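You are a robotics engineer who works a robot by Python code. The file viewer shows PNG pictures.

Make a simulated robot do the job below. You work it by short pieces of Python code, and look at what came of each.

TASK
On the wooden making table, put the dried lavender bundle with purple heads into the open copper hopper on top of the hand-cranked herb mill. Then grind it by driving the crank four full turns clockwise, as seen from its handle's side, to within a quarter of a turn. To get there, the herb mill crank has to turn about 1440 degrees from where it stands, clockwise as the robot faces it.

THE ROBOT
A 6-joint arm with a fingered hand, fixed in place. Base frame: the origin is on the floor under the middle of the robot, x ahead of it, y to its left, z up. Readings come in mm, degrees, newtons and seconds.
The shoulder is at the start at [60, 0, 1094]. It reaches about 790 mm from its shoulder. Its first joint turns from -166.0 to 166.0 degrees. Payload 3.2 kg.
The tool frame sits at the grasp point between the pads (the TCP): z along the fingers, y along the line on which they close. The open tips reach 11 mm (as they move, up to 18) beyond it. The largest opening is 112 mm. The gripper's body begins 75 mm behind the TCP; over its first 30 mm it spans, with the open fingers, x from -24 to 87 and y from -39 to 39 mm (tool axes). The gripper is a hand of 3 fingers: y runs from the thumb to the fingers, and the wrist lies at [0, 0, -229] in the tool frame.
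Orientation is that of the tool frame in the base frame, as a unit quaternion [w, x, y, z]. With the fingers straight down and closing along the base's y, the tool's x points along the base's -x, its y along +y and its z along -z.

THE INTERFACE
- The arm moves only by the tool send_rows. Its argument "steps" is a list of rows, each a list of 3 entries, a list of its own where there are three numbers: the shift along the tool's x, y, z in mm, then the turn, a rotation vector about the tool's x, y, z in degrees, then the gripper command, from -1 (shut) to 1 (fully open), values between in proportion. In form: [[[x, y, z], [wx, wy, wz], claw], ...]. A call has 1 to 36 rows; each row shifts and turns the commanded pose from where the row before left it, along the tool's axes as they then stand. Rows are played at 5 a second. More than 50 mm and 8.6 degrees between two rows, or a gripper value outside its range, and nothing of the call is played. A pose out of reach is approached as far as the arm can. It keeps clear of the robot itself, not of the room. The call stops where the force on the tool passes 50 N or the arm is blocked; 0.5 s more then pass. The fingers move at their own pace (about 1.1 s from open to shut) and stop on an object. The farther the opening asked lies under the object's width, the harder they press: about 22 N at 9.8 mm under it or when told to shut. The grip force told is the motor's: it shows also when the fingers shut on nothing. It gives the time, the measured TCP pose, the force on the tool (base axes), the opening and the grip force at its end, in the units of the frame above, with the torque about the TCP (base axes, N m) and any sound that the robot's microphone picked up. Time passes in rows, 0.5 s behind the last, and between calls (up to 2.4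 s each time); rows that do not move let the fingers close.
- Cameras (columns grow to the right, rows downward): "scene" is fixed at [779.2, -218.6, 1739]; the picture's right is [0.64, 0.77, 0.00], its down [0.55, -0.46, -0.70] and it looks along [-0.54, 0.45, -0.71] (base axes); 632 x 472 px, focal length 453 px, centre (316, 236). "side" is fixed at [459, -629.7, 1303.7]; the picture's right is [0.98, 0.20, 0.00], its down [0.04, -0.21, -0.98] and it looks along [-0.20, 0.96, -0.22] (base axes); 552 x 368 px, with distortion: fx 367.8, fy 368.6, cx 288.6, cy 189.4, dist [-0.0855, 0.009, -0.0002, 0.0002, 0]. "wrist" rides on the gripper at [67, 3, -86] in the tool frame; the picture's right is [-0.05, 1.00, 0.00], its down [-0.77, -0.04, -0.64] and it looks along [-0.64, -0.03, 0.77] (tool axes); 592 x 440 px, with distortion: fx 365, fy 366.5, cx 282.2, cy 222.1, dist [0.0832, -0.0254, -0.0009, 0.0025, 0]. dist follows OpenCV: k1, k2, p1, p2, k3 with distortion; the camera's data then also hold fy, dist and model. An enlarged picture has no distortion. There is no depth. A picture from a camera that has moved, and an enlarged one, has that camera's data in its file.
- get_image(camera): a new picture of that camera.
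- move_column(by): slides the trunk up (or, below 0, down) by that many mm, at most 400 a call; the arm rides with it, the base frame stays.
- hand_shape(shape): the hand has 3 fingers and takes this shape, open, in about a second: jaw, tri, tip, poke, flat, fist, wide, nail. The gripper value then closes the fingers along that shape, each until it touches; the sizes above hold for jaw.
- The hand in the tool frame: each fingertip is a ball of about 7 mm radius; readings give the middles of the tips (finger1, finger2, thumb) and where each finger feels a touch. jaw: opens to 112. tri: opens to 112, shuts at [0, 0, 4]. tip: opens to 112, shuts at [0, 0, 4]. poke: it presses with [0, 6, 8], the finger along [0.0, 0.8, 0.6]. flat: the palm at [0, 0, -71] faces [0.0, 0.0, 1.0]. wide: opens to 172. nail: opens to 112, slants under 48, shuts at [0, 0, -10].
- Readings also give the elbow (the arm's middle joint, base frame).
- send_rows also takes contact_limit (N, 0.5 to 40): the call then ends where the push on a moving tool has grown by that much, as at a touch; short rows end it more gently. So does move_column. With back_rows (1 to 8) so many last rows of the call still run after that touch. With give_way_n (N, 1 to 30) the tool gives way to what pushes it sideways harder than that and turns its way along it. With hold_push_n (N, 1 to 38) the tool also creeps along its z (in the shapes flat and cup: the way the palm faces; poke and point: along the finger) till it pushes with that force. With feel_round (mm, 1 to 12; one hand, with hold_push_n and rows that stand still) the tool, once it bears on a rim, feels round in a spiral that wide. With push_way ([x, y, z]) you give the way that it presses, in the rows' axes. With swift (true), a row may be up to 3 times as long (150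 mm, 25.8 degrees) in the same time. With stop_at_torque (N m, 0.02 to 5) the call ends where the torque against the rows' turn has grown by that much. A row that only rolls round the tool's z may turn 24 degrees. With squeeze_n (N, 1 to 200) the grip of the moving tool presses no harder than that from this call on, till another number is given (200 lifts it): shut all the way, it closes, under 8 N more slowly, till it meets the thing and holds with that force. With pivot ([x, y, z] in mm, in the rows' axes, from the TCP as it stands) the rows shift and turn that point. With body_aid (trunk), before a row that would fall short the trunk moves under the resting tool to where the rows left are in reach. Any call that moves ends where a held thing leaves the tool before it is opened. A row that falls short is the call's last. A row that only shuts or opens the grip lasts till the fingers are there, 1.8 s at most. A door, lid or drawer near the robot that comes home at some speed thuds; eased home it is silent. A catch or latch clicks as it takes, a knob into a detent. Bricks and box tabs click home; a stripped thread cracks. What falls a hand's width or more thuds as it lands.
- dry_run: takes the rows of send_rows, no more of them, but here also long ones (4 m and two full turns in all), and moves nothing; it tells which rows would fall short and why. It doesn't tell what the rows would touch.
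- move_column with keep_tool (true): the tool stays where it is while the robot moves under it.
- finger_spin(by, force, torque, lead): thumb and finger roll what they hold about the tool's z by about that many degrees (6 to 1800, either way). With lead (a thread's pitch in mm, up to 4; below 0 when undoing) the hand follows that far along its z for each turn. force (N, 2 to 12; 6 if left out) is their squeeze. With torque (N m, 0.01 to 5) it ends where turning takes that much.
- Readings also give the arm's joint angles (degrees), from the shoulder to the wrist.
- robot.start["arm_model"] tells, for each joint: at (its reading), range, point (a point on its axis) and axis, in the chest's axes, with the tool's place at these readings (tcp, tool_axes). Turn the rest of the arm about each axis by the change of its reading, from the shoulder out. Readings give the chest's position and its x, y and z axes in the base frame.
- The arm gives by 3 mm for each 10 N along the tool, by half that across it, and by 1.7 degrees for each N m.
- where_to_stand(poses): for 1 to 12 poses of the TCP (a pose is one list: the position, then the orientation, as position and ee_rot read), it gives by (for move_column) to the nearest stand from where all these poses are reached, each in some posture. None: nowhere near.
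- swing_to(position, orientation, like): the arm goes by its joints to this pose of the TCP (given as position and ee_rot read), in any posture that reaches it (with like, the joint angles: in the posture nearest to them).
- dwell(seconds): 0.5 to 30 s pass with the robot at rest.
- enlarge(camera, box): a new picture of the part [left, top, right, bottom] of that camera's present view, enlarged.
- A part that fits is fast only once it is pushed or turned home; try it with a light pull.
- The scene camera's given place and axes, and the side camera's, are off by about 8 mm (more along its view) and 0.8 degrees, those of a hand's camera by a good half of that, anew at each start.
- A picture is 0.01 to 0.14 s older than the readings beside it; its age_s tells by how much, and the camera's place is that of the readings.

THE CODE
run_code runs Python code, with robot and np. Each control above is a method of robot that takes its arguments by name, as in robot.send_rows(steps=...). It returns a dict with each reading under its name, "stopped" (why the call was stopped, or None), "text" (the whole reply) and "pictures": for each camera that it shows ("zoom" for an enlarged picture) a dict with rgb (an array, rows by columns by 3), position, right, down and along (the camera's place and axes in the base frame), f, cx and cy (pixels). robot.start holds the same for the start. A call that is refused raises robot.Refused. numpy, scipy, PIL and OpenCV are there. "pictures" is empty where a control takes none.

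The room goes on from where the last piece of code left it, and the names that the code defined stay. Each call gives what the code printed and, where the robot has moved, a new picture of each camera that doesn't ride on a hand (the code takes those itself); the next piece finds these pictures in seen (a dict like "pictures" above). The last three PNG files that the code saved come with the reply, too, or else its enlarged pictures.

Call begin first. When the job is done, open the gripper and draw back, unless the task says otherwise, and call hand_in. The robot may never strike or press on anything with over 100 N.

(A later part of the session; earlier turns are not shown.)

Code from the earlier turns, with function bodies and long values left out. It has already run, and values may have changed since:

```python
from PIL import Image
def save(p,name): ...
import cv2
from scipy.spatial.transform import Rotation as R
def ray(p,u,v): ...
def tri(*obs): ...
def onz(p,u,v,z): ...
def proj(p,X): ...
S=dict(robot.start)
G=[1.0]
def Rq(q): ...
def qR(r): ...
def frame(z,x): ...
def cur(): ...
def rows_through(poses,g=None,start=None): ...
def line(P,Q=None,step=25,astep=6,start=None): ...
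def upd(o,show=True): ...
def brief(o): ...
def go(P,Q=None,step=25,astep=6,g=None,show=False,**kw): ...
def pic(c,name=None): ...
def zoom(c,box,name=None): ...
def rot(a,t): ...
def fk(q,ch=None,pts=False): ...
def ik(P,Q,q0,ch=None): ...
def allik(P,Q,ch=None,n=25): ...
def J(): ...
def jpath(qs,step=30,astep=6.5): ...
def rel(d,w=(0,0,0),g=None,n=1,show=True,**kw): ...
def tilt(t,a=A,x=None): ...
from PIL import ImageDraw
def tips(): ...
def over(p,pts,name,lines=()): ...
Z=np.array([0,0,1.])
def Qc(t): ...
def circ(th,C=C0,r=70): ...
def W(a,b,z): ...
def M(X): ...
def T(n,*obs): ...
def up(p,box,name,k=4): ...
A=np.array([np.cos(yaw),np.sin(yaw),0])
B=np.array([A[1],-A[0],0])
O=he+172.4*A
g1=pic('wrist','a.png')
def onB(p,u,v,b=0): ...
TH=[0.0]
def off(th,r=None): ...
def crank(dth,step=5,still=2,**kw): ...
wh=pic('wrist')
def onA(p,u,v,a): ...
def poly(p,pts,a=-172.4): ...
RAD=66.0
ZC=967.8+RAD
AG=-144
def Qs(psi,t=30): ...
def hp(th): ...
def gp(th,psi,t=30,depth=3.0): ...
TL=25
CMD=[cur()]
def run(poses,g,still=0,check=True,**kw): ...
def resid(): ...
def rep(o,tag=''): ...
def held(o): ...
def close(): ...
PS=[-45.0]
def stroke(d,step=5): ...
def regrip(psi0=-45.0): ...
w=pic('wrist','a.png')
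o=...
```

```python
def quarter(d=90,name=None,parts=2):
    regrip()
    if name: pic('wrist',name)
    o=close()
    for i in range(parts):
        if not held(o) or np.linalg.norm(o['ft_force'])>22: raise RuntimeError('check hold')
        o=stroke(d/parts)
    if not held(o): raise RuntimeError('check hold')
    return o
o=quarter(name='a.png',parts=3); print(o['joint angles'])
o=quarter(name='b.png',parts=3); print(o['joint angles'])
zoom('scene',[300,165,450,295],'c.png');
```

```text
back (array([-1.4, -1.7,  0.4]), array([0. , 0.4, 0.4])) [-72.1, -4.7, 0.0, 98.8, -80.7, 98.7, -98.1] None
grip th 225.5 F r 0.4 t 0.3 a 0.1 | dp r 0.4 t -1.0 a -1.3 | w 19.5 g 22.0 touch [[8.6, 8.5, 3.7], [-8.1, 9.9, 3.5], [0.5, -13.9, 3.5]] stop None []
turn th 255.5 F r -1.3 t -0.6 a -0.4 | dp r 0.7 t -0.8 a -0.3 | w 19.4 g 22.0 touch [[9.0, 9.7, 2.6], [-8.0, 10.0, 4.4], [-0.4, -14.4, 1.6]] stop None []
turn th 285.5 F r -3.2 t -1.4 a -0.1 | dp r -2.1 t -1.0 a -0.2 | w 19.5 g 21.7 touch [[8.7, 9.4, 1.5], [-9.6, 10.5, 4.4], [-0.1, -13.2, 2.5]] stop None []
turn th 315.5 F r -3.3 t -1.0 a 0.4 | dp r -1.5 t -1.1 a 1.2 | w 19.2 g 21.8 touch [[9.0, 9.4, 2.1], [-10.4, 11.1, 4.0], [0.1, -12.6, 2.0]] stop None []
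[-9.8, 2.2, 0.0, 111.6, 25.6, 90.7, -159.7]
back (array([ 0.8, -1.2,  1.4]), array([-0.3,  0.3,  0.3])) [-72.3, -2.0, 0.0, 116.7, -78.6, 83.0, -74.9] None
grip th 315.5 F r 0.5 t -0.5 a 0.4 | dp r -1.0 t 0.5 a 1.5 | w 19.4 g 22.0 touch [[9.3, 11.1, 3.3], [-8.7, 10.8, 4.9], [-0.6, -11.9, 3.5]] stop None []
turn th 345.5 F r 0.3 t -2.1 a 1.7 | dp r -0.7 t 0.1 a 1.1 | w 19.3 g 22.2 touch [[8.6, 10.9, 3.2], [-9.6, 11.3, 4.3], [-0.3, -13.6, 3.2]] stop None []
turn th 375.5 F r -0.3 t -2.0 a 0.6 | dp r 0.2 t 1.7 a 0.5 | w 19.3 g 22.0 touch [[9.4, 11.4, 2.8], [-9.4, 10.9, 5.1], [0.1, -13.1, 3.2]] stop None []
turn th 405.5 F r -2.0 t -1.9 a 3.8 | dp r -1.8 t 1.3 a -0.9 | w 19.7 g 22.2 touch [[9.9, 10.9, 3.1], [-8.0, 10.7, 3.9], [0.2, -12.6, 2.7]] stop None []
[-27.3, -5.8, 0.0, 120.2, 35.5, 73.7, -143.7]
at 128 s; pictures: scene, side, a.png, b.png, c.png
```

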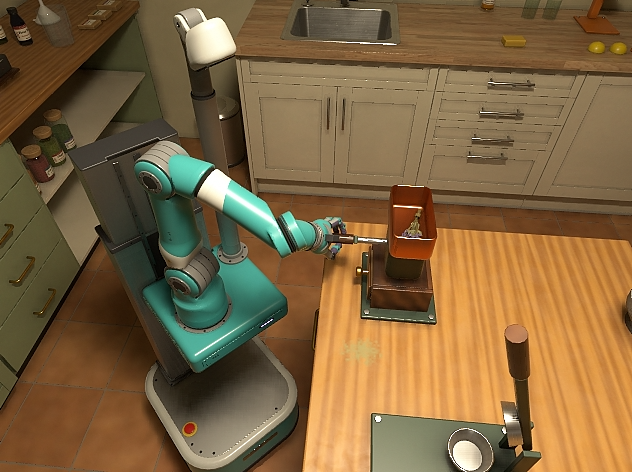

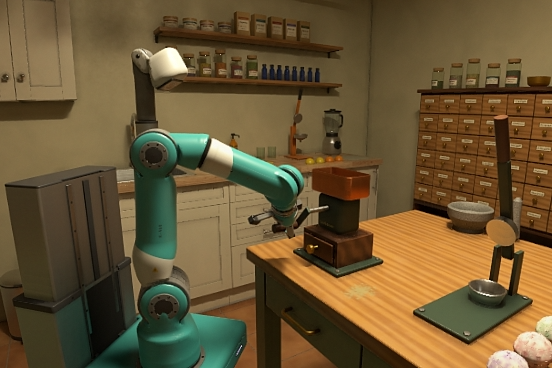

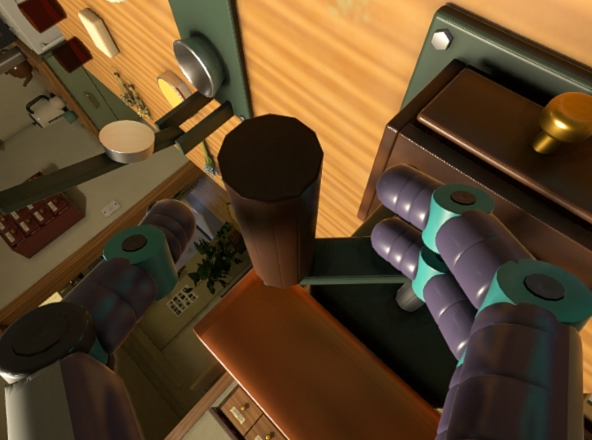

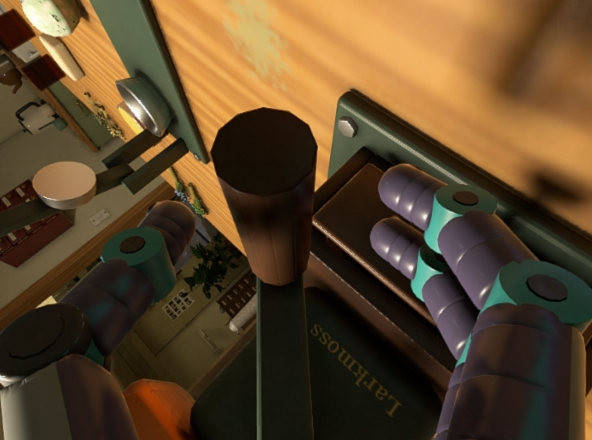

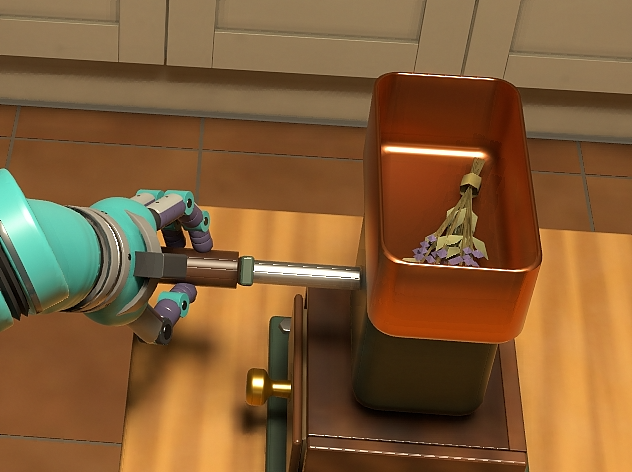

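```python
def sheet(ps,name):
    ims=[cv2.resize(p['rgb'],(316,236),interpolation=cv2.INTER_AREA) for p in ps]
    Image.fromarray(np.hstack(ims)).save(name)
ps=[]
for k in range(4):
    o=quarter(); ps.append(zoom('side',[255,160,375,250]))
sheet(ps,'a.png'); zoom('scene',[300,165,450,295],'c.png');
```

```text
back (array([ 0.1, -1.6,  1.2]), array([-0.3, -0.2,  0.5])) [-87.0, 7.7, 0.0, 104.7, -80.3, 98.5, -75.0] None
grip th 405.5 F r -0.1 t -0.1 a -0.0 | dp r 0.3 t 1.6 a 0.5 | w 18.2 g 22.1 touch [[9.3, 10.8, 2.6], [-8.6, 11.9, 4.9], [-0.5, -11.8, 2.5]] stop None []
turn th 450.5 F r -4.2 t -2.1 a 1.3 | dp r 1.7 t 0.4 a -0.7 | w 17.3 g 22.0 touch [[8.3, 12.3, 4.1], [-9.0, 11.2, 5.2], [-0.1, -12.0, 4.2]] stop None []
turn th 495.5 F r -1.0 t -2.0 a 1.2 | dp r 2.3 t -2.3 a -1.4 | w 17.0 g 22.1 touch [[9.8, 12.0, 4.8], [-8.8, 9.6, 5.9], [0.7, -12.2, 4.0]] stop None []
back (array([-0.5, -2.7,  0.8]), array([-0.6,  0.3,  0.5])) [-87.2, 6.2, 0.0, 86.3, -89.3, 116.9, -99.0] None
grip th 495.5 F r -0.4 t -0.6 a -0.0 | dp r 2.2 t -1.4 a 0.5 | w 21.2 g 21.6 touch [[9.0, 16.6, 2.8], [-9.2, 17.7, 4.6], [-0.5, -6.9, 2.9]] stop None []
turn th 540.5 F r -1.4 t -1.7 a -0.6 | dp r 2.2 t -2.7 a -0.8 | w 20.7 g 22.0 touch [[8.6, 17.0, 2.5], [-9.2, 16.9, 5.0], [-0.2, -6.2, 2.1]] stop None []
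turn th 585.5 F r 3.3 t -2.2 a 0.1 | dp r 1.4 t -2.7 a -0.1 | w 20.7 g 21.2 touch [[9.4, 16.2, 3.7], [-9.1, 16.9, 5.1], [0.6, -5.8, 2.4]] stop None []
back (array([ 0.6, -3.6,  2.3]), array([-0.8,  0.3,  0.3])) [-72.8, -4.2, 0.0, 98.4, -81.8, 99.8, -98.3] None
grip th 585.5 F r 0.4 t 0.2 a -0.1 | dp r 0.6 t -2.2 a 0.8 | w 16.8 g 21.9 touch [[8.1, 6.9, 0.9], [-9.9, 10.3, 4.5], [-1.0, -11.5, 1.4]] stop None []
turn th 585.5 F r -1.3 t -0.1 a 1.0 | dp r 0.0 t 0.0 a 0.0 | w 3.3 g 16.6 touch [None, [-11.1, 14.7, -20.9], None] stop stopped in row 4: the held thing left the tool; the commanded pose is now the measured one []
Traceback (most recent call last):
  File "code36", line 7, in <module>
    o=quarter(); ps.append(zoom('side',[255,160,375,250]))
  File "code35", line 7, in quarter
    if not held(o) or np.linalg.norm(o['ft_force'])>22: raise RuntimeError('check hold')
                                                        ^^^^^^^^^^^^^^^^^^^^^^^^^^^^^^^^
RuntimeError: check hold
at 166 s; pictures: scene, side, 191_zoom.png, 202_zoom.png
```

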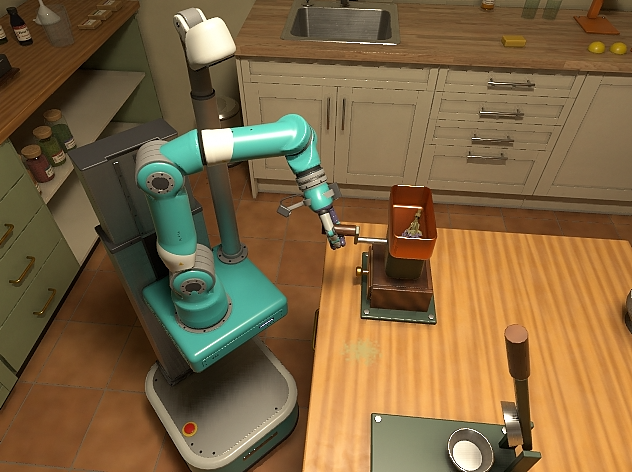

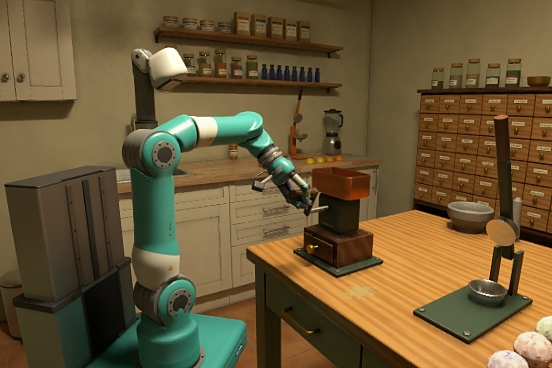

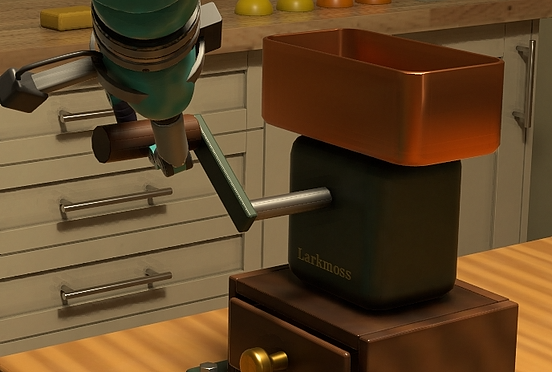

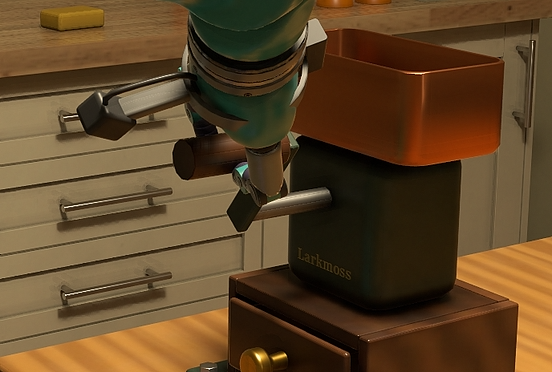

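```python
print(S['text'])
o=run([],0.0,still=1,check=False); o=run([],0.0,still=2,check=False); brief(o); print(o.get('touch'))
print(M(S['position']))
w=pic('wrist','a.png'); zs11=zoom('side',[265,160,365,240],'b.png'); zs12=zoom('scene',[310,195,400,265],'c.png')
```

```text
time_s: 166.1
position: [323.0, 219.6, 1071.2]
ee_rot: [0.3, -0.417, 0.839, -0.178]
ft_force: [0.0, 1.4, -0.9]
moment: [-0.01, 0.0, 0.02]
width: 3.3
grip_force: 16.6
shape: jaw
fingertips: [[10.5, 0.7, 1.5], [-9.7, 0.4, 1.3], [0.2, -2.1, -0.9]]
touch: [-, [-11.1, 14.7, -20.9], -]
joint angles: [-63.7, -7.3, 0.0, 97.7, -65.1, 89.8, -100.5]
elbow: [58.5, -3.9, 1214.2]
joints allow a turn about the tool's z of: [270.0, -70.0]
trunk travel left (down, up): [-399.0, 191.0]
chest position: [-0.5, -0.4, 916.1]
chest axes: [[1.0, 0.0002, 0.0], [-0.0002, 1.0, 0.0001], [0.0, -0.0001, 1.0]]
stopped in row 4: the held thing left the tool; the commanded pose is now the measured one
t 167.7 pos [323.0, 219.6, 1071.2] F [-0.4, 0.4, 0.0] M [-0.01, 0.0, -0.01] w 55.2 g 0.1 J [-63.6, -7.3, 0.0, 97.7, -65.0, 89.8, -100.5] stop None
None
[-145.1   53.  1071.2]
at 168 s; pictures: scene, side, a.png, b.png, c.png
```

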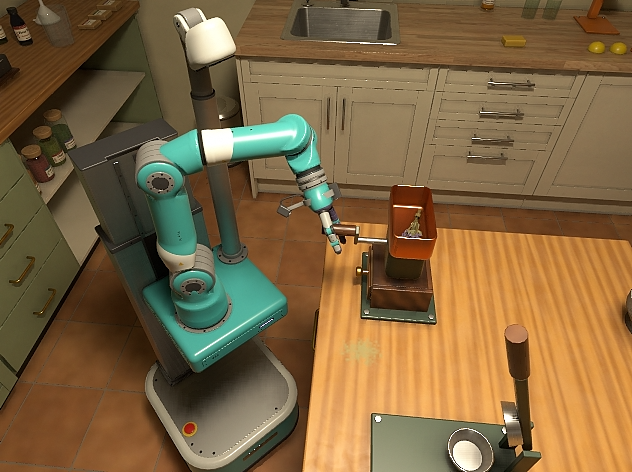

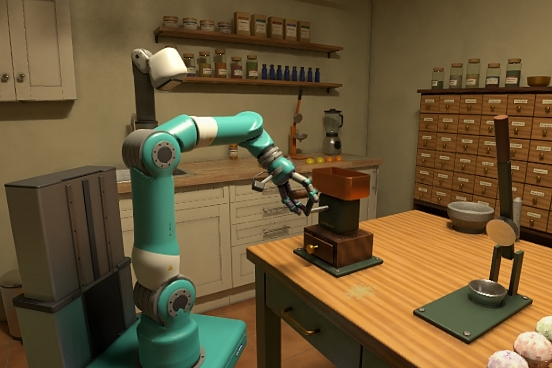

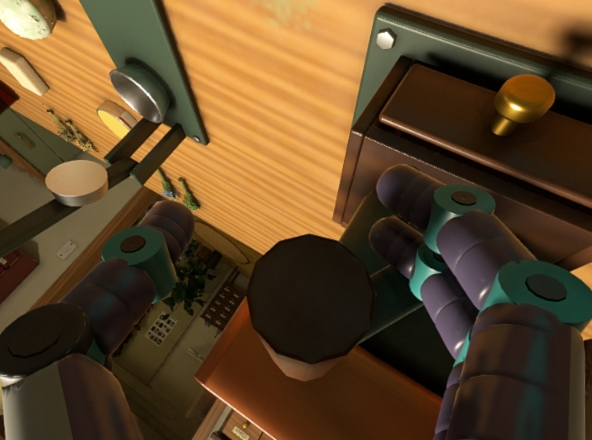

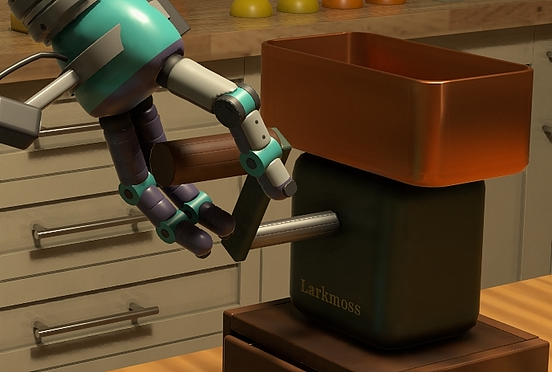

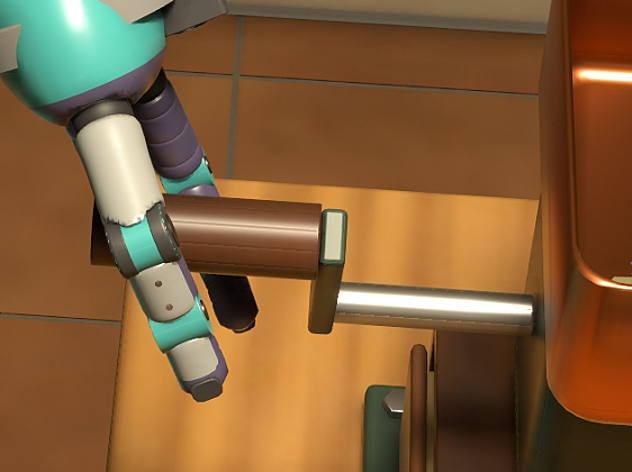

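```python
from scipy.ndimage import gaussian_filter, map_coordinates
AE=-172.4
def projN(p,X):
    q=np.asarray(X,float)-np.array(p['position']);c=np.c_[q@p['right'],q@p['down'],q@p['along']]
    x=c[:,0]/c[:,2];y=c[:,1]/c[:,2];k1,k2,p1,p2,k3=p['dist'];r2=x*x+y*y;f=1+k1*r2+k2*r2**2+k3*r2**3
    return np.c_[p['cx']+p['f']*(x*f+2*p1*x*y+p2*(r2+2*x*x)),p['cy']+p['fy']*(y*f+p1*(r2+2*y*y)+2*p2*x*y)]
def findcap(p,th0,span=25,name=None):
    L=gaussian_filter(np.log(p['rgb'].astype(float)+12),(1,1,0))
    an=np.linspace(0,2*np.pi,48,endpoint=False); ring=np.outer(np.cos(an),B)+np.outer(np.sin(an),Z)
    def samp(X):
        uv=projN(p,X); return np.stack([map_coordinates(L[...,k],[uv[:,1],uv[:,0]],order=1,mode='nearest') for k in range(3)],1)
    def sc(th,r):
        c=W(AE,0,ZC)+off(th,r); i=samp(c+11.2*ring); o=samp(c+13.3*ring); m=samp(c+6*ring)
        return np.minimum(np.linalg.norm(o-i,axis=1),.6).mean()-1.0*np.linalg.norm(i-np.median(m,0),axis=1).mean()
    best=max((sc(t,r),t,r) for t in np.arange(th0-span,th0+span,1.) for r in np.arange(60,73,1.))
    best=max((sc(t,r),t,r) for t in best[1]+np.arange(-1,1.1,.25) for r in best[2]+np.arange(-1,1.1,.25))
    c=W(AE,0,ZC)+off(best[1],best[2])
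    im=Image.fromarray(p['rgb']).copy(); d=ImageDraw.Draw(im)
    for u,v in projN(p,c+12.4*ring): d.ellipse([u-1,v-1,u+1,v+1],fill=(0,255,255))
    if name: im.save(name)
    return c,best,np.array(im)
c,b,_=findcap(w,575,name='a.png'); print(M(c),b,projN(w,[c]))
c,b,_=findcap(g1,0,name='b.png'); print(M(c),b)
c,b,_=findcap(wh,45,name='c.png'); print(M(c),b)
# nominal cap pixel for a centred grip
p,r=cur(); Pn,Qn=gp(0,0,TL); capt=Qn.inv().apply(hp(0)+(AE-AG)*A-Pn); print(capt,projN(w,[p+r.apply(capt)]))
```

```text
[-172.4   29.8 1095.5] (np.float64(0.33778635758712594), np.float64(565.75), np.float64(68.5)) [[310.1 292.3]]
[-172.4    0.3  969.6] (np.float64(0.3673391580415454), np.float64(-0.25), np.float64(64.25))
[-172.4  -46.8  989.4] (np.float64(0.38650067957338496), np.float64(46.5), np.float64(64.5))
[25.7  0.  -9. ] [[274.9 141.4]]
at 168 s; pictures: a.png, b.png, c.png
```

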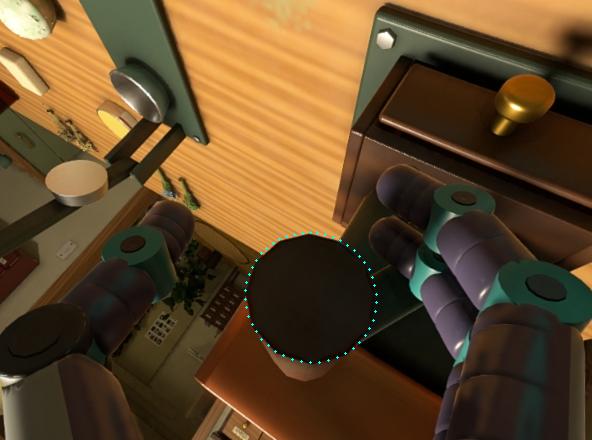

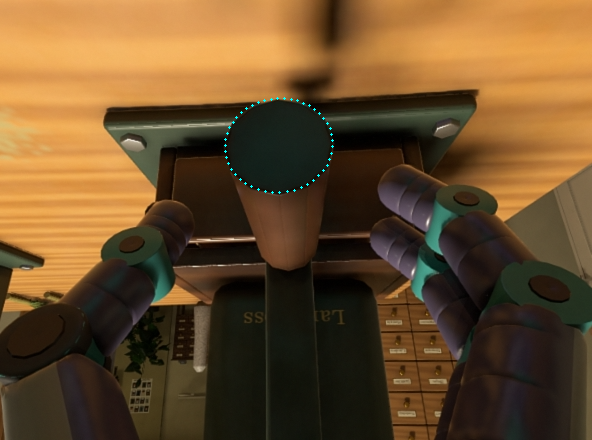

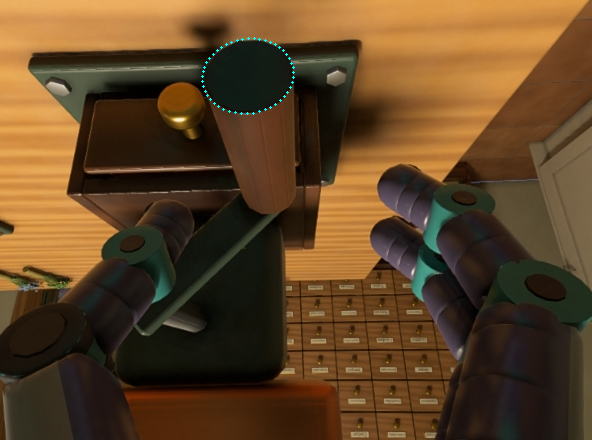

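```python
DEP=3.5; CAX=W(AG,0,ZC)
def measure(psi,name=None):
    w=pic('wrist'); c,b,im=findcap(w,TH[0],span=20,name=name)
    c=c-2.0*R.from_rotvec(A*np.radians(psi)).apply(Z)+(AG-AE)*A
    d=c-CAX; th=np.degrees(np.arctan2(-d@B,-d[2])); th+=360*np.round((TH[0]-th)/360)
    return c,th,np.hypot(d@B,d[2]),b[0],im
def centre(psi,name=None):
    for it in range(4):
        c,th,r,sc_,im=measure(psi,name)
        if sc_<0.12 or abs(r-RAD)>3.5: raise RuntimeError(f'unsure measure {th} {r} {sc_}')
        TH[0]=th; Q=Qs(psi,TL); P=c-DEP*Q.as_matrix()[:,2]; e=P-cur()[0]; e2=e-(e@A)*A
        print(f'  crank {th:.1f} r {r:.1f} score {sc_:.2f} off {M(O+e)}')
        if it==0: CMD[0]=cur()
        if np.linalg.norm(e2)<1.2 and abs(e@A)<2.5 and it>0: return im
        if it==3 and np.linalg.norm(e2)<2: return im
        o=run(line(CMD[0][0]+e*(1 if it==0 else .7),Q,step=4,astep=3,start=CMD[0]),0.0,still=1,check=False,contact_limit=8)
        if o['stopped']: raise RuntimeError(o['text'])
    raise RuntimeError('not centred')
def turned(s,pose):
    Rr=R.from_rotvec(A*np.radians(s)); return CAX+Rr.apply(pose[0]-CAX),Rr*pose[1]
def stroke(d,step=5):
    n=int(np.ceil(d/step-1e-6)); st=CMD[0]
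    o=run([turned(s,st) for s in np.linspace(0,d,n+1)[1:]],-1.0,still=2,contact_limit=30)
    if not o['stopped']: TH[0]+=d; PS[0]+=d
    rep(o,'turn'); return o
TH[0]=566.; CMD[0]=cur(); PS[0]=-20.
o=run(line(*gp(TH[0],-30,TL),step=5,astep=2,start=CMD[0])+[gp(TH[0],p_,TL) for p_ in (-25,-20)],0.0,still=1,contact_limit=6); brief(o)
centre(PS[0],'a.png')
o=close()
if held(o): o=stroke(585.5-TH[0])
pic('wrist','b.png');
```

```text
t 170.2 pos [305.9, 239.1, 1097.5] F [0.8, 0.6, -0.7] M [-0.04, 0.03, 0.03] w 55.1 g 0.0 J [-59.8, -6.1, 0.0, 86.1, -53.2, 95.7, -108.6] stop None
Traceback (most recent call last):
  File "code39", line 29, in <module>
    centre(PS[0],'a.png')
    ~~~~~~^^^^^^^^^^^^^^^
  File "code39", line 11, in centre
    if sc_<0.12 or abs(r-RAD)>3.5: raise RuntimeError(f'unsure measure {th} {r} {sc_}')
                                   ^^^^^^^^^^^^^^^^^^^^^^^^^^^^^^^^^^^^^^^^^^^^^^^^^^^^
RuntimeError: unsure measure 567.9485269171628 69.64487081434876 0.28943322360204554
at 170 s; pictures: scene, side, a.png
```

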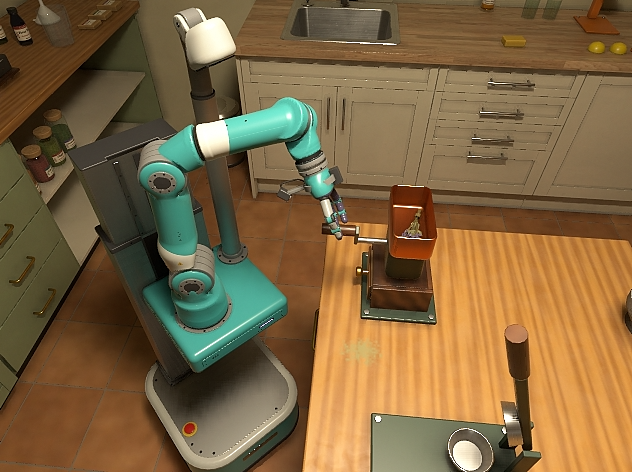

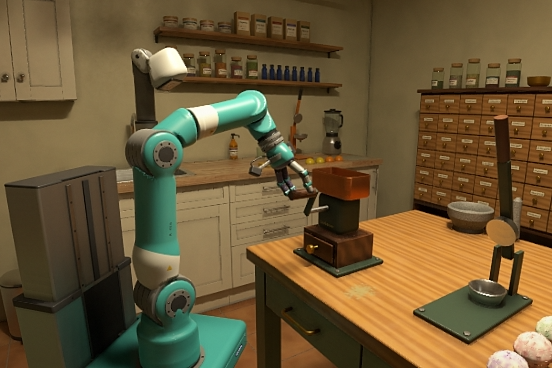

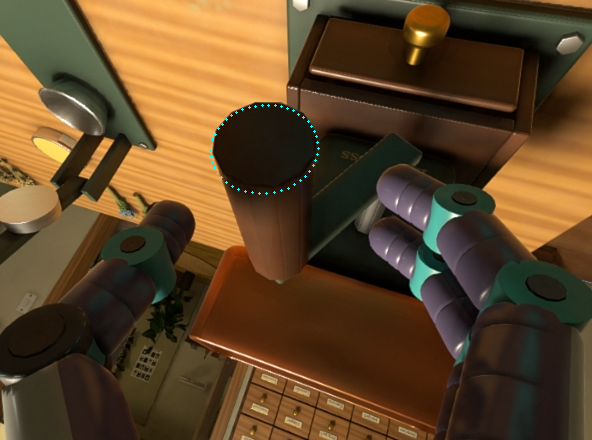

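```python
def centre(psi,name=None):
    for it in range(4):
        c,th,r,sc_,im=measure(psi,name)
        if sc_<0.12 or abs(r-RAD)>6: raise RuntimeError(f'unsure measure {th} {r} {sc_}')
        TH[0]=th; Q=Qs(psi,TL); P=c-DEP*Q.as_matrix()[:,2]; e=P-cur()[0]; e2=e-(e@A)*A
        print(f'  crank {th:.1f} r {r:.1f} score {sc_:.2f} off {M(O+e)}')
        if it==0: CMD[0]=cur()
        if np.linalg.norm(e2)<(1.3 if it<2 else 2.0) and abs(e@A)<3: return im
        o=run(line(CMD[0][0]+e*(1 if it==0 else .7),Q,step=4,astep=3,start=CMD[0]),0.0,still=1,check=False,contact_limit=8)
        if o['stopped']: raise RuntimeError(o['text'])
    raise RuntimeError('not centred')
def stroke(d,step=5):
    n=int(np.ceil(d/step-1e-6)); P,Q=CMD[0]; C=P+DEP*Q.as_matrix()[:,2]-off(TH[0],66.5); ps=[]
    for s in np.linspace(0,d,n+1)[1:]:
        Rr=R.from_rotvec(A*np.radians(s)); ps.append((C+Rr.apply(P-C),Rr*Q))
    o=run(ps,-1.0,still=2,contact_limit=30)
    if not o['stopped']: TH[0]+=d; PS[0]+=d
    rep(o,'turn'); return o
centre(PS[0],'a.png')
o=close()
if held(o): o=stroke(585.5-TH[0])
pic('wrist','b.png');
```

```text
crank 567.9 r 69.6 score 0.29 off [-2.   4.5  0.8]
  crank 569.2 r 67.4 score 0.30 off [ 0.5  1.1 -2.9]
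  crank 568.2 r 68.4 score 0.26 off [ 1.4 -2.8  1.2]
  crank 568.4 r 68.2 score 0.29 off [-0.1  0.5  0.1]
grip th 568.4 F r 0.0 t 0.4 a 0.2 | dp r -0.3 t 1.3 a -1.0 | w 20.1 g 21.9 touch [[9.0, 11.3, 3.3], [-8.9, 10.7, 5.5], [-0.3, -12.8, 2.9]] stop None []
turn th 585.5 F r -0.8 t -1.6 a 1.5 | dp r -0.0 t 0.7 a -1.5 | w 19.9 g 22.5 touch [[9.5, 11.3, 3.2], [-9.3, 11.5, 4.9], [0.5, -12.2, 3.4]] stop None []
at 176 s; pictures: scene, side, a.png, b.png
```

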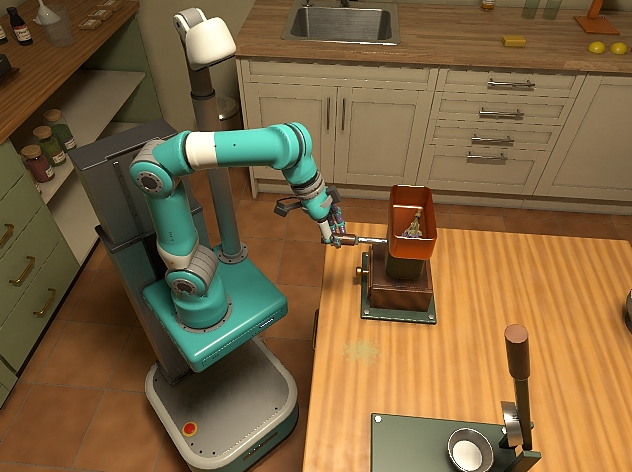

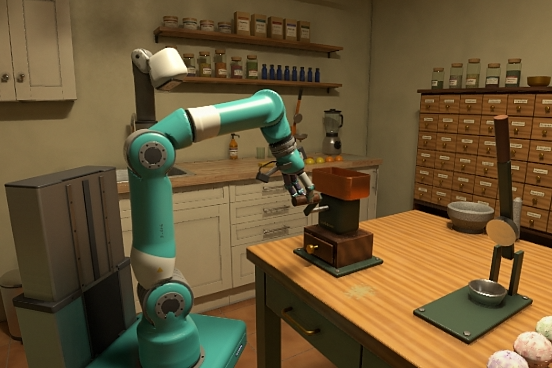

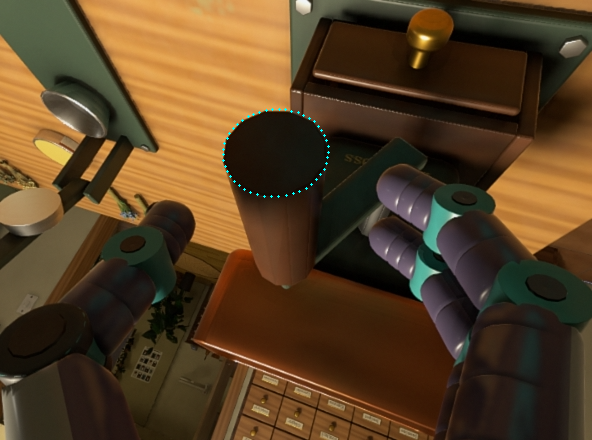

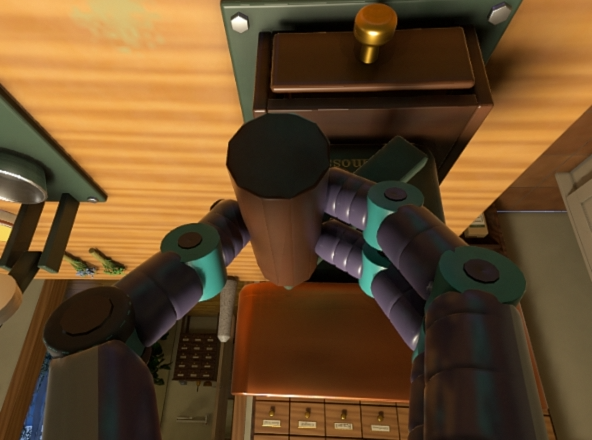

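```python
def centre(psi,name=None):
    for it in range(6):
        c,th,r,sc_,im=measure(psi,name)
        if sc_<0.12 or abs(r-RAD)>6: raise RuntimeError(f'unsure measure {th} {r} {sc_}')
        TH[0]=th; Q=Qs(psi,TL); P=c-DEP*Q.as_matrix()[:,2]; e=P-cur()[0]; e2=e-(e@A)*A
        print(f'  crank {th:.1f} r {r:.1f} score {sc_:.2f} off {M(O+e)}')
        if np.linalg.norm(e2)<(1.3 if it<3 else 1.9) and abs(e@A)<3: return im
        o=run(line(CMD[0][0]+e*(.85 if it==0 else .6),Q,step=4,astep=3,start=CMD[0]),0.0,still=1,check=False,contact_limit=8)
        if o['stopped']: raise RuntimeError(o['text'])
    raise RuntimeError('not centred')
def regrip(psi0=-45.0):
    run([],0.0,still=1,check=False); o=run([],0.0,still=2,check=False)
    if o['width']<45: raise RuntimeError('not open')
    CMD[0]=cur(); P,Q=CMD[0]; h=P+DEP*Q.as_matrix()[:,2]; h=h+(AG-(h-O)@A)*A
    n=int(np.ceil(abs(PS[0]-psi0)/6)); ps=[]
    for psi in np.linspace(PS[0],psi0,n+1)[1:]:
        Q=Qs(psi,TL); ps.append((h-DEP*Q.as_matrix()[:,2],Q))
    o=run(ps,0.0,still=1,contact_limit=8)
    if o['stopped']: print(o['text']); raise RuntimeError('stopped')
    PS[0]=psi0
IMS=[]
def quarter(target,parts=2):
    regrip(); IMS.append(centre(PS[0])); o=close(); d=target-TH[0]
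    for i in range(parts):
        if not held(o) or np.linalg.norm(o['ft_force'])>22: raise RuntimeError('check hold')
        o=stroke(d/parts)
    if not held(o): raise RuntimeError('check hold')
    return o
def sheet(ims,name):
    Image.fromarray(np.hstack([cv2.resize(i,(296,220),interpolation=cv2.INTER_AREA) for i in ims])).save(name)
for tg in (675.5,765.5): quarter(tg)
sheet(IMS[-2:],'a.png'); zoom('scene',[300,165,450,295],'c.png');
```

```text
crank 585.9 r 67.8 score 0.44 off [-0.1  2.4 -0.5]
  crank 584.9 r 67.7 score 0.43 off [-0.6 -0.1  0. ]
grip th 584.9 F r 0.2 t 0.2 a 0.1 | dp r -0.3 t 0.2 a 0.4 | w 18.8 g 21.8 touch [[8.7, 12.1, 2.9], [-9.2, 13.0, 4.8], [0.2, -11.5, 2.3]] stop None []
turn th 630.2 F r -2.9 t -0.6 a -1.7 | dp r -0.4 t -0.2 a 1.8 | w 18.8 g 22.7 touch [[8.4, 13.1, 2.2], [-9.9, 14.5, 5.0], [0.5, -10.5, 1.8]] stop None []
turn th 675.5 F r -1.1 t -1.1 a -2.2 | dp r 0.6 t -0.9 a 2.8 | w 19.2 g 21.4 touch [[9.8, 12.3, 2.3], [-10.4, 14.3, 4.0], [-0.2, -9.9, 1.9]] stop None []
  crank 669.4 r 66.2 score 0.38 off [2.1 2.4 3.9]
  crank 670.3 r 67.2 score 0.37 off [-0.5 -1.4 -0.4]
  crank 669.5 r 64.2 score 0.36 off [ 0.5 -0.5  3. ]
  crank 669.9 r 66.0 score 0.37 off [-0.9  0.8 -0.2]
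grip th 669.9 F r 0.1 t -0.0 a 0.2 | dp r 2.3 t 1.3 a -0.5 | w 19.2 g 21.6 touch [[9.6, 12.4, 3.8], [-8.9, 11.9, 5.5], [-0.5, -11.4, 2.5]] stop None []
turn th 717.7 F r -0.2 t -2.4 a 0.3 | dp r 1.1 t 0.7 a -1.8 | w 18.7 g 21.7 touch [[9.2, 10.8, 2.8], [-9.8, 11.7, 5.1], [-0.3, -12.0, 3.1]] stop None []
turn th 765.5 F r 0.2 t 0.5 a -1.0 | dp r -0.5 t -0.3 a -1.0 | w 18.7 g 22.2 touch [[9.1, 12.7, 2.8], [-9.2, 11.7, 5.5], [0.3, -11.7, 4.1]] stop None []
at 205 s; pictures: scene, side, a.png, c.png
```

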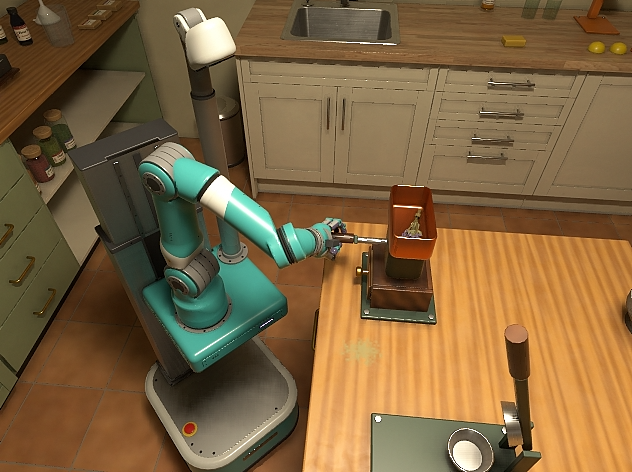

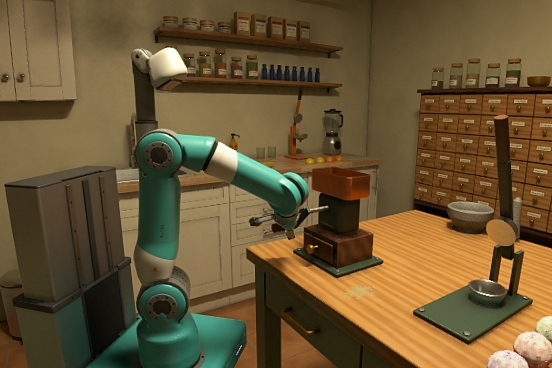

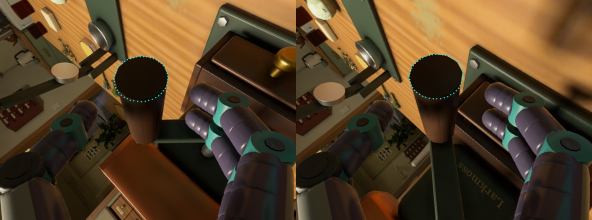

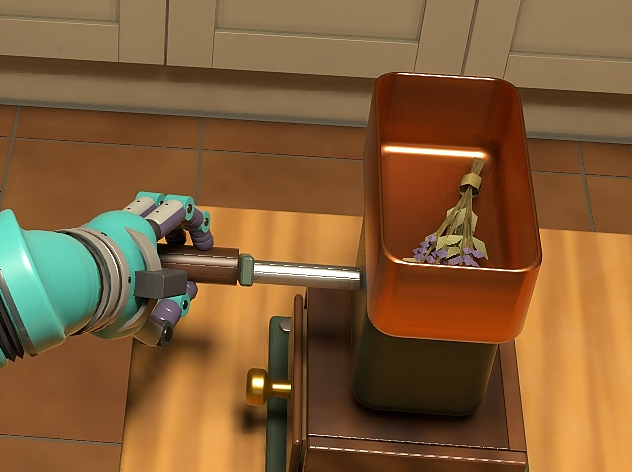

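```python
for tg in (855.5,945.5,1035.5,1125.5): quarter(tg); print(S['joint angles'])
sheet(IMS[-4:],'a.png'); zoom('scene',[300,165,450,295],'c.png');
```

```text
crank 766.5 r 65.2 score 0.34 off [-0.2  2.4 -0.9]
  crank 766.8 r 66.9 score 0.36 off [ 0.7 -3.4  0.6]
  crank 767.1 r 66.9 score 0.37 off [-0.  -0.2 -2.3]
  crank 764.8 r 66.0 score 0.37 off [-0.5  1.7 -1.3]
  crank 766.6 r 66.4 score 0.33 off [ 0.6 -1.8  1.4]
  crank 765.9 r 66.7 score 0.36 off [0.1 0.9 0.1]
grip th 765.9 F r -1.2 t -0.1 a -0.1 | dp r 0.6 t 0.0 a -0.0 | w 18.0 g 21.8 touch [[9.2, 11.6, 3.6], [-8.9, 11.5, 5.2], [-0.6, -12.3, 3.4]] stop None []
turn th 810.7 F r 1.3 t -3.3 a -1.5 | dp r 0.7 t 0.4 a -0.8 | w 18.4 g 22.2 touch [[8.8, 11.7, 3.1], [-8.8, 12.1, 5.2], [0.3, -12.0, 3.0]] stop None []
turn th 855.5 F r 3.6 t -2.8 a 0.6 | dp r 1.5 t -1.9 a 0.3 | w 18.0 g 22.6 touch [[8.7, 12.1, 2.9], [-9.4, 12.5, 4.2], [0.2, -12.4, 3.0]] stop None []
[-27.2, -8.0, 0.0, 101.8, 23.3, 89.6, -132.6]
  crank 854.7 r 65.8 score 0.35 off [ 0.7 -0.1 -1.2]
grip th 854.7 F r -0.5 t 0.3 a 0.2 | dp r -2.0 t 0.8 a -1.2 | w 19.8 g 22.6 touch [[9.1, 11.9, 3.3], [-9.5, 13.6, 3.6], [0.2, -11.2, 2.0]] stop None []
turn th 900.1 F r -4.9 t -2.2 a -2.6 | dp r -1.5 t 0.1 a -1.8 | w 19.8 g 22.1 touch [[9.1, 11.6, 3.1], [-9.9, 13.5, 4.2], [-0.2, -11.9, 2.0]] stop None []
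turn th 945.5 F r -3.0 t -1.9 a 1.0 | dp r -1.6 t 1.9 a -0.5 | w 19.6 g 21.7 touch [[8.6, 12.0, 3.3], [-9.9, 12.8, 3.8], [0.3, -11.0, 2.1]] stop None []
[-9.2, 0.6, 0.0, 93.4, 15.7, 108.8, -151.7]
  crank 944.4 r 69.0 score 0.40 off [ 0.6 -0.2  3.5]
  crank 943.8 r 68.2 score 0.43 off [ 0.5 -1.1  0.9]
  crank 943.8 r 67.9 score 0.43 off [ 0.4 -1.2  0.8]
  crank 945.2 r 68.0 score 0.44 off [-1.3  0.7 -1.5]
grip th 945.2 F r 0.3 t 0.1 a 0.0 | dp r 0.6 t 1.1 a 0.5 | w 20.0 g 21.2 touch [[8.3, 11.7, 2.6], [-9.5, 12.2, 5.5], [0.5, -12.1, 2.6]] stop None []
turn th 990.4 F r 2.8 t -0.7 a 0.1 | dp r 0.6 t 0.1 a 0.5 | w 20.1 g 22.1 touch [[9.6, 12.5, 3.4], [-8.8, 11.9, 4.9], [-0.2, -12.1, 2.7]] stop None []
turn th 1035.5 F r 3.5 t -3.5 a -0.7 | dp r 0.3 t -0.3 a -0.2 | w 20.2 g 22.3 touch [[9.1, 10.5, 2.5], [-9.7, 10.9, 5.4], [0.4, -12.2, 2.6]] stop None []
[-9.6, 2.5, 0.0, 111.0, 25.3, 91.5, -159.5]
  crank 1034.5 r 65.7 score 0.39 off [-2.   1.3 -2.3]
  crank 1034.5 r 66.0 score 0.35 off [0.9 0.6 0.5]
grip th 1034.5 F r 0.5 t -0.6 a 0.0 | dp r -0.4 t 0.4 a 1.9 | w 18.8 g 21.3 touch [[9.0, 10.7, 2.8], [-8.3, 12.2, 5.1], [0.4, -12.0, 2.8]] stop None []
turn th 1080.0 F r -0.1 t -1.6 a 3.7 | dp r 0.4 t 0.5 a 1.5 | w 18.7 g 21.9 touch [[9.0, 10.4, 2.8], [-9.1, 11.0, 5.1], [0.1, -12.4, 2.9]] stop None []
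turn th 1125.5 F r -0.8 t -1.0 a 0.3 | dp r 1.0 t 1.2 a 1.0 | w 18.7 g 21.6 touch [[8.7, 11.4, 2.8], [-9.3, 10.9, 4.8], [0.1, -12.3, 3.0]] stop None []
[-26.6, -5.4, 0.0, 120.4, 35.7, 75.1, -145.5]
at 270 s; pictures: scene, side, a.png, c.png
```

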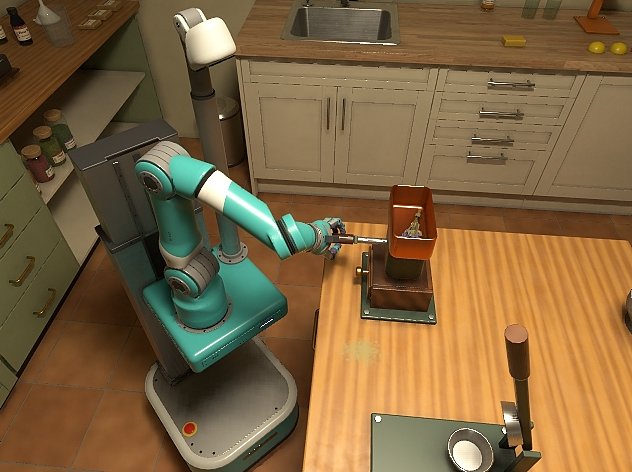

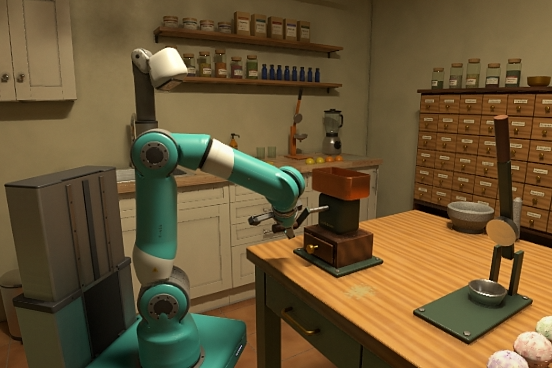

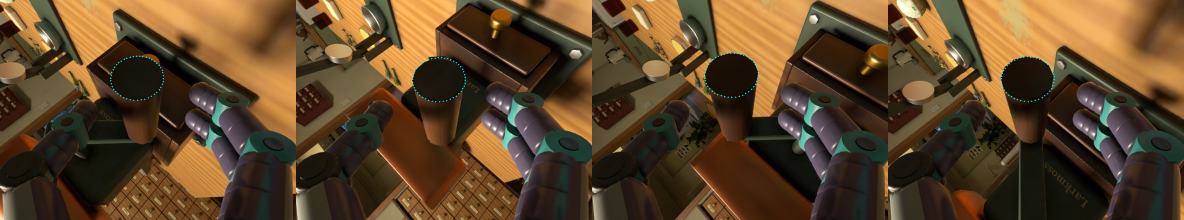

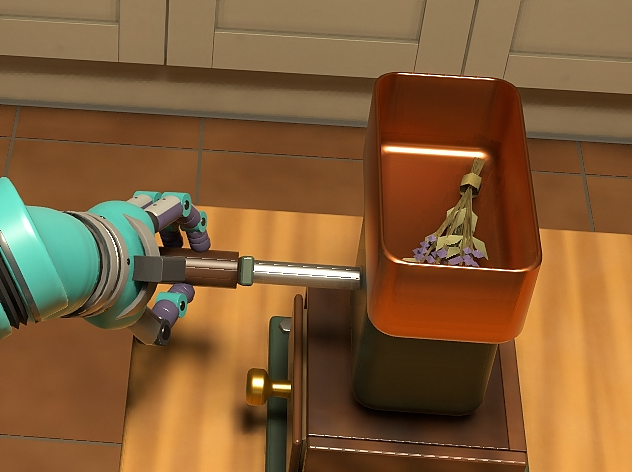

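```python
for tg in (1215.5,1305.5,1395.5): quarter(tg)
quarter(1442,parts=1)
run([],0.0,still=1,check=False); o=run([],0.0,still=2,check=False); brief(o)
c,th,r,sc_,im=measure(PS[0],'b.png'); print('final',th,r,sc_,PS[0])
sheet(IMS[-4:],'a.png'); zoom('scene',[300,165,450,295],'c.png');
```

```text
crank 1124.5 r 67.0 score 0.32 off [ 0.9  1.8 -1.2]
  crank 1125.0 r 65.7 score 0.33 off [ 0.4 -1.   1.7]
  crank 1123.8 r 67.3 score 0.36 off [ 0.2  1.  -1.8]
  crank 1125.1 r 65.0 score 0.32 off [ 0.2 -0.8  1.8]
  crank 1125.1 r 66.2 score 0.34 off [ 0.7  0.7 -0.8]
grip th 1125.1 F r 0.0 t 0.1 a 0.2 | dp r -1.0 t -1.6 a -0.2 | w 20.3 g 22.0 touch [[8.7, 12.6, 2.9], [-9.8, 11.8, 4.8], [-0.1, -12.4, 2.8]] stop None []
turn th 1170.3 F r 3.3 t -3.5 a -4.7 | dp r -0.2 t -0.5 a 0.2 | w 20.2 g 22.5 touch [[8.3, 12.5, 4.0], [-9.4, 13.2, 4.7], [-0.3, -10.2, 3.4]] stop None []
turn th 1215.5 F r 3.9 t -2.7 a -3.3 | dp r -0.3 t 1.9 a -0.4 | w 19.8 g 21.9 touch [[9.4, 12.8, 4.3], [-8.5, 11.9, 5.3], [-0.1, -11.3, 3.2]] stop None []
  crank 1214.5 r 67.5 score 0.35 off [-0.9 -2.9  0.4]
  crank 1214.2 r 67.5 score 0.39 off [ 0.1 -0.6 -0.1]
grip th 1214.2 F r -0.0 t 0.1 a -0.1 | dp r -1.8 t -1.8 a 0.9 | w 19.8 g 21.9 touch [[9.9, 12.5, 3.4], [-8.8, 13.5, 3.7], [-0.4, -11.2, 2.8]] stop None []
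turn th 1259.9 F r -4.0 t -2.6 a 1.8 | dp r -1.0 t -0.7 a 0.8 | w 19.7 g 22.0 touch [[8.6, 12.4, 2.8], [-8.9, 13.6, 4.6], [-0.3, -11.3, 2.7]] stop None []
turn th 1305.5 F r -1.6 t -1.6 a 1.1 | dp r -1.8 t -0.1 a 2.0 | w 19.8 g 21.7 touch [[9.4, 11.9, 3.3], [-8.8, 12.6, 4.7], [-0.5, -11.8, 3.0]] stop None []
  crank 1302.9 r 68.1 score 0.42 off [ 1.8 -0.7  1.4]
  crank 1303.8 r 68.9 score 0.42 off [-1.6  0.9  1.3]
  crank 1305.0 r 69.0 score 0.44 off [ 0.4  1.4 -2. ]
  crank 1303.9 r 67.9 score 0.41 off [ 0.1 -0.8  0.9]
grip th 1303.9 F r 0.3 t 0.4 a 0.2 | dp r 0.5 t 0.2 a -0.8 | w 19.8 g 22.0 touch [[9.0, 11.5, 2.7], [-9.3, 13.9, 4.5], [0.2, -10.8, 2.0]] stop None []
turn th 1349.7 F r -0.7 t -0.6 a 2.2 | dp r -0.9 t -1.7 a -1.3 | w 19.7 g 21.8 touch [[9.6, 10.8, 2.8], [-10.0, 13.0, 4.2], [0.2, -10.7, 1.8]] stop None []
turn th 1395.5 F r 0.6 t -0.5 a 0.9 | dp r -1.9 t -1.9 a 0.2 | w 18.6 g 15.8 touch [[7.8, 9.6, 1.2], [-9.6, 12.0, 2.6], [-1.0, -11.2, 0.8]] stop None []
  crank 1386.3 r 65.5 score 0.39 off [-0.4  4.7  7.4]
  crank 1386.3 r 65.7 score 0.35 off [1.  1.5 1.6]
  crank 1387.8 r 66.0 score 0.37 off [ 0.7 -0.9 -2. ]
  crank 1387.0 r 67.2 score 0.38 off [-0.3  1.2 -1.1]
grip th 1387.0 F r 0.6 t -0.4 a 0.3 | dp r 0.1 t -0.0 a -0.2 | w 18.9 g 21.8 touch [[9.0, 12.2, 2.7], [-8.6, 11.7, 5.4], [-0.6, -11.8, 3.2]] stop None []
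turn th 1442.0 F r 0.0 t -0.7 a -1.2 | dp r -0.8 t 0.7 a 0.7 | w 18.9 g 22.3 touch [[8.9, 11.4, 2.6], [-9.1, 11.8, 5.6], [0.8, -13.0, 2.7]] stop None []
t 334.5 pos [284.3, 259.7, 971.9] F [0.1, -0.4, -0.3] M [0.0, 0.02, -0.01] w 55.5 g 0.0 J [-42.5, -9.4, 0.0, 114.9, -2.6, 58.8, -112.1] stop None
final 1441.9950473244066 66.97999076991432 0.3332472517941183 9.984931458876417
at 335 s; pictures: scene, side, b.png, a.png, c.png
```

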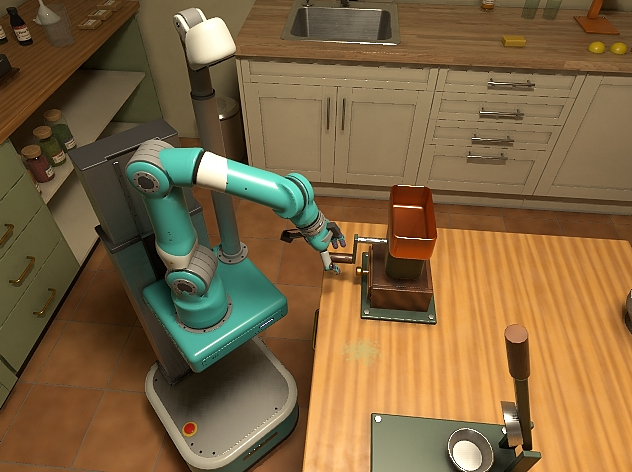

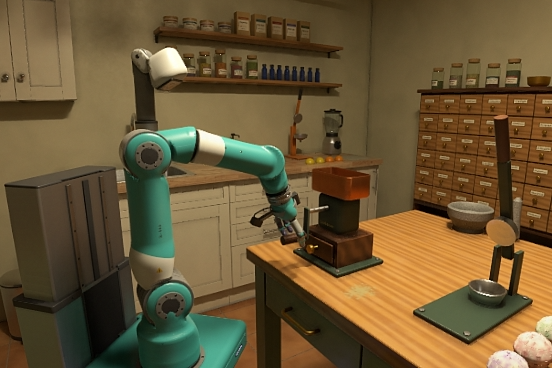

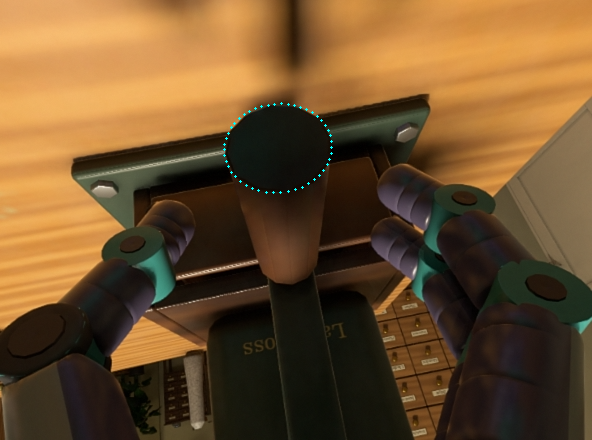

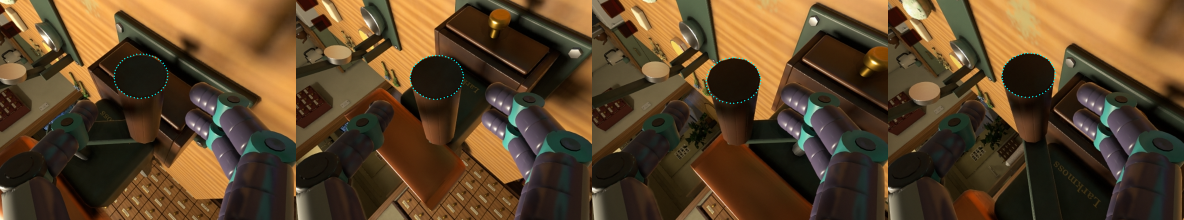

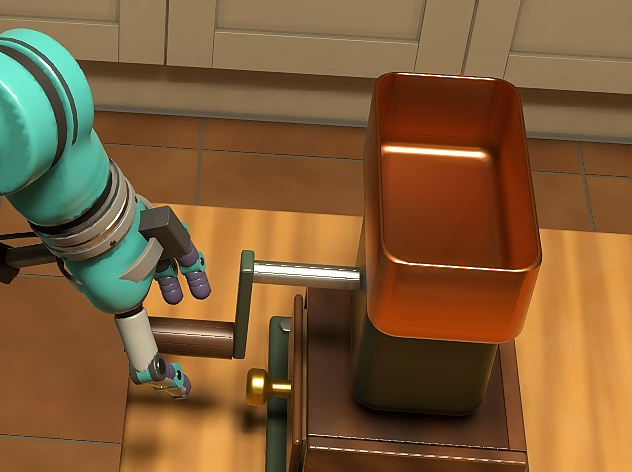

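```python
CMD[0]=cur(); P,Q=CMD[0]
p1=line(P-55*Q.as_matrix()[:,2],Q,step=8,start=CMD[0])
o=run(p1,0.0,contact_limit=8); brief(o)
if not o['stopped']:
    o=run(line(W(-215,0,1110),Qc(20),step=15,astep=3,start=CMD[0]),1.0,still=2); brief(o)
    o=upd(robot.move_column(by=130),False); brief(o)
robot.dwell(seconds=2)
pic('wrist','a.png'); zoom('side',[260,150,410,290],'b.png'); zoom('scene',[300,170,470,340],'c.png');
```

```text
t 337.1 pos [273.2, 237.4, 1021.2] F [-0.4, -0.2, -0.6] M [0.02, -0.01, 0.0] w 55.5 g 0.1 J [-40.2, -14.3, 0.0, 108.7, -7.6, 72.6, -116.2] stop None
t 339.0 pos [234.3, 207.4, 1109.6] F [-0.2, -0.7, 0.1] M [0.0, 0.0, 0.01] w 111.7 g 0.1 J [-51.8, -15.1, 0.0, 86.8, -36.5, 107.0, -117.3] stop None
t 341.1 pos [235.2, 206.9, 1239.4] F [0.1, -0.1, 0.6] M [0.0, 0.02, 0.02] w 111.7 g 0.0 J [-51.9, -15.0, 0.0, 86.7, -36.5, 107.1, -117.2] stop None
at 343 s; pictures: scene, side, a.png, b.png, c.png
```

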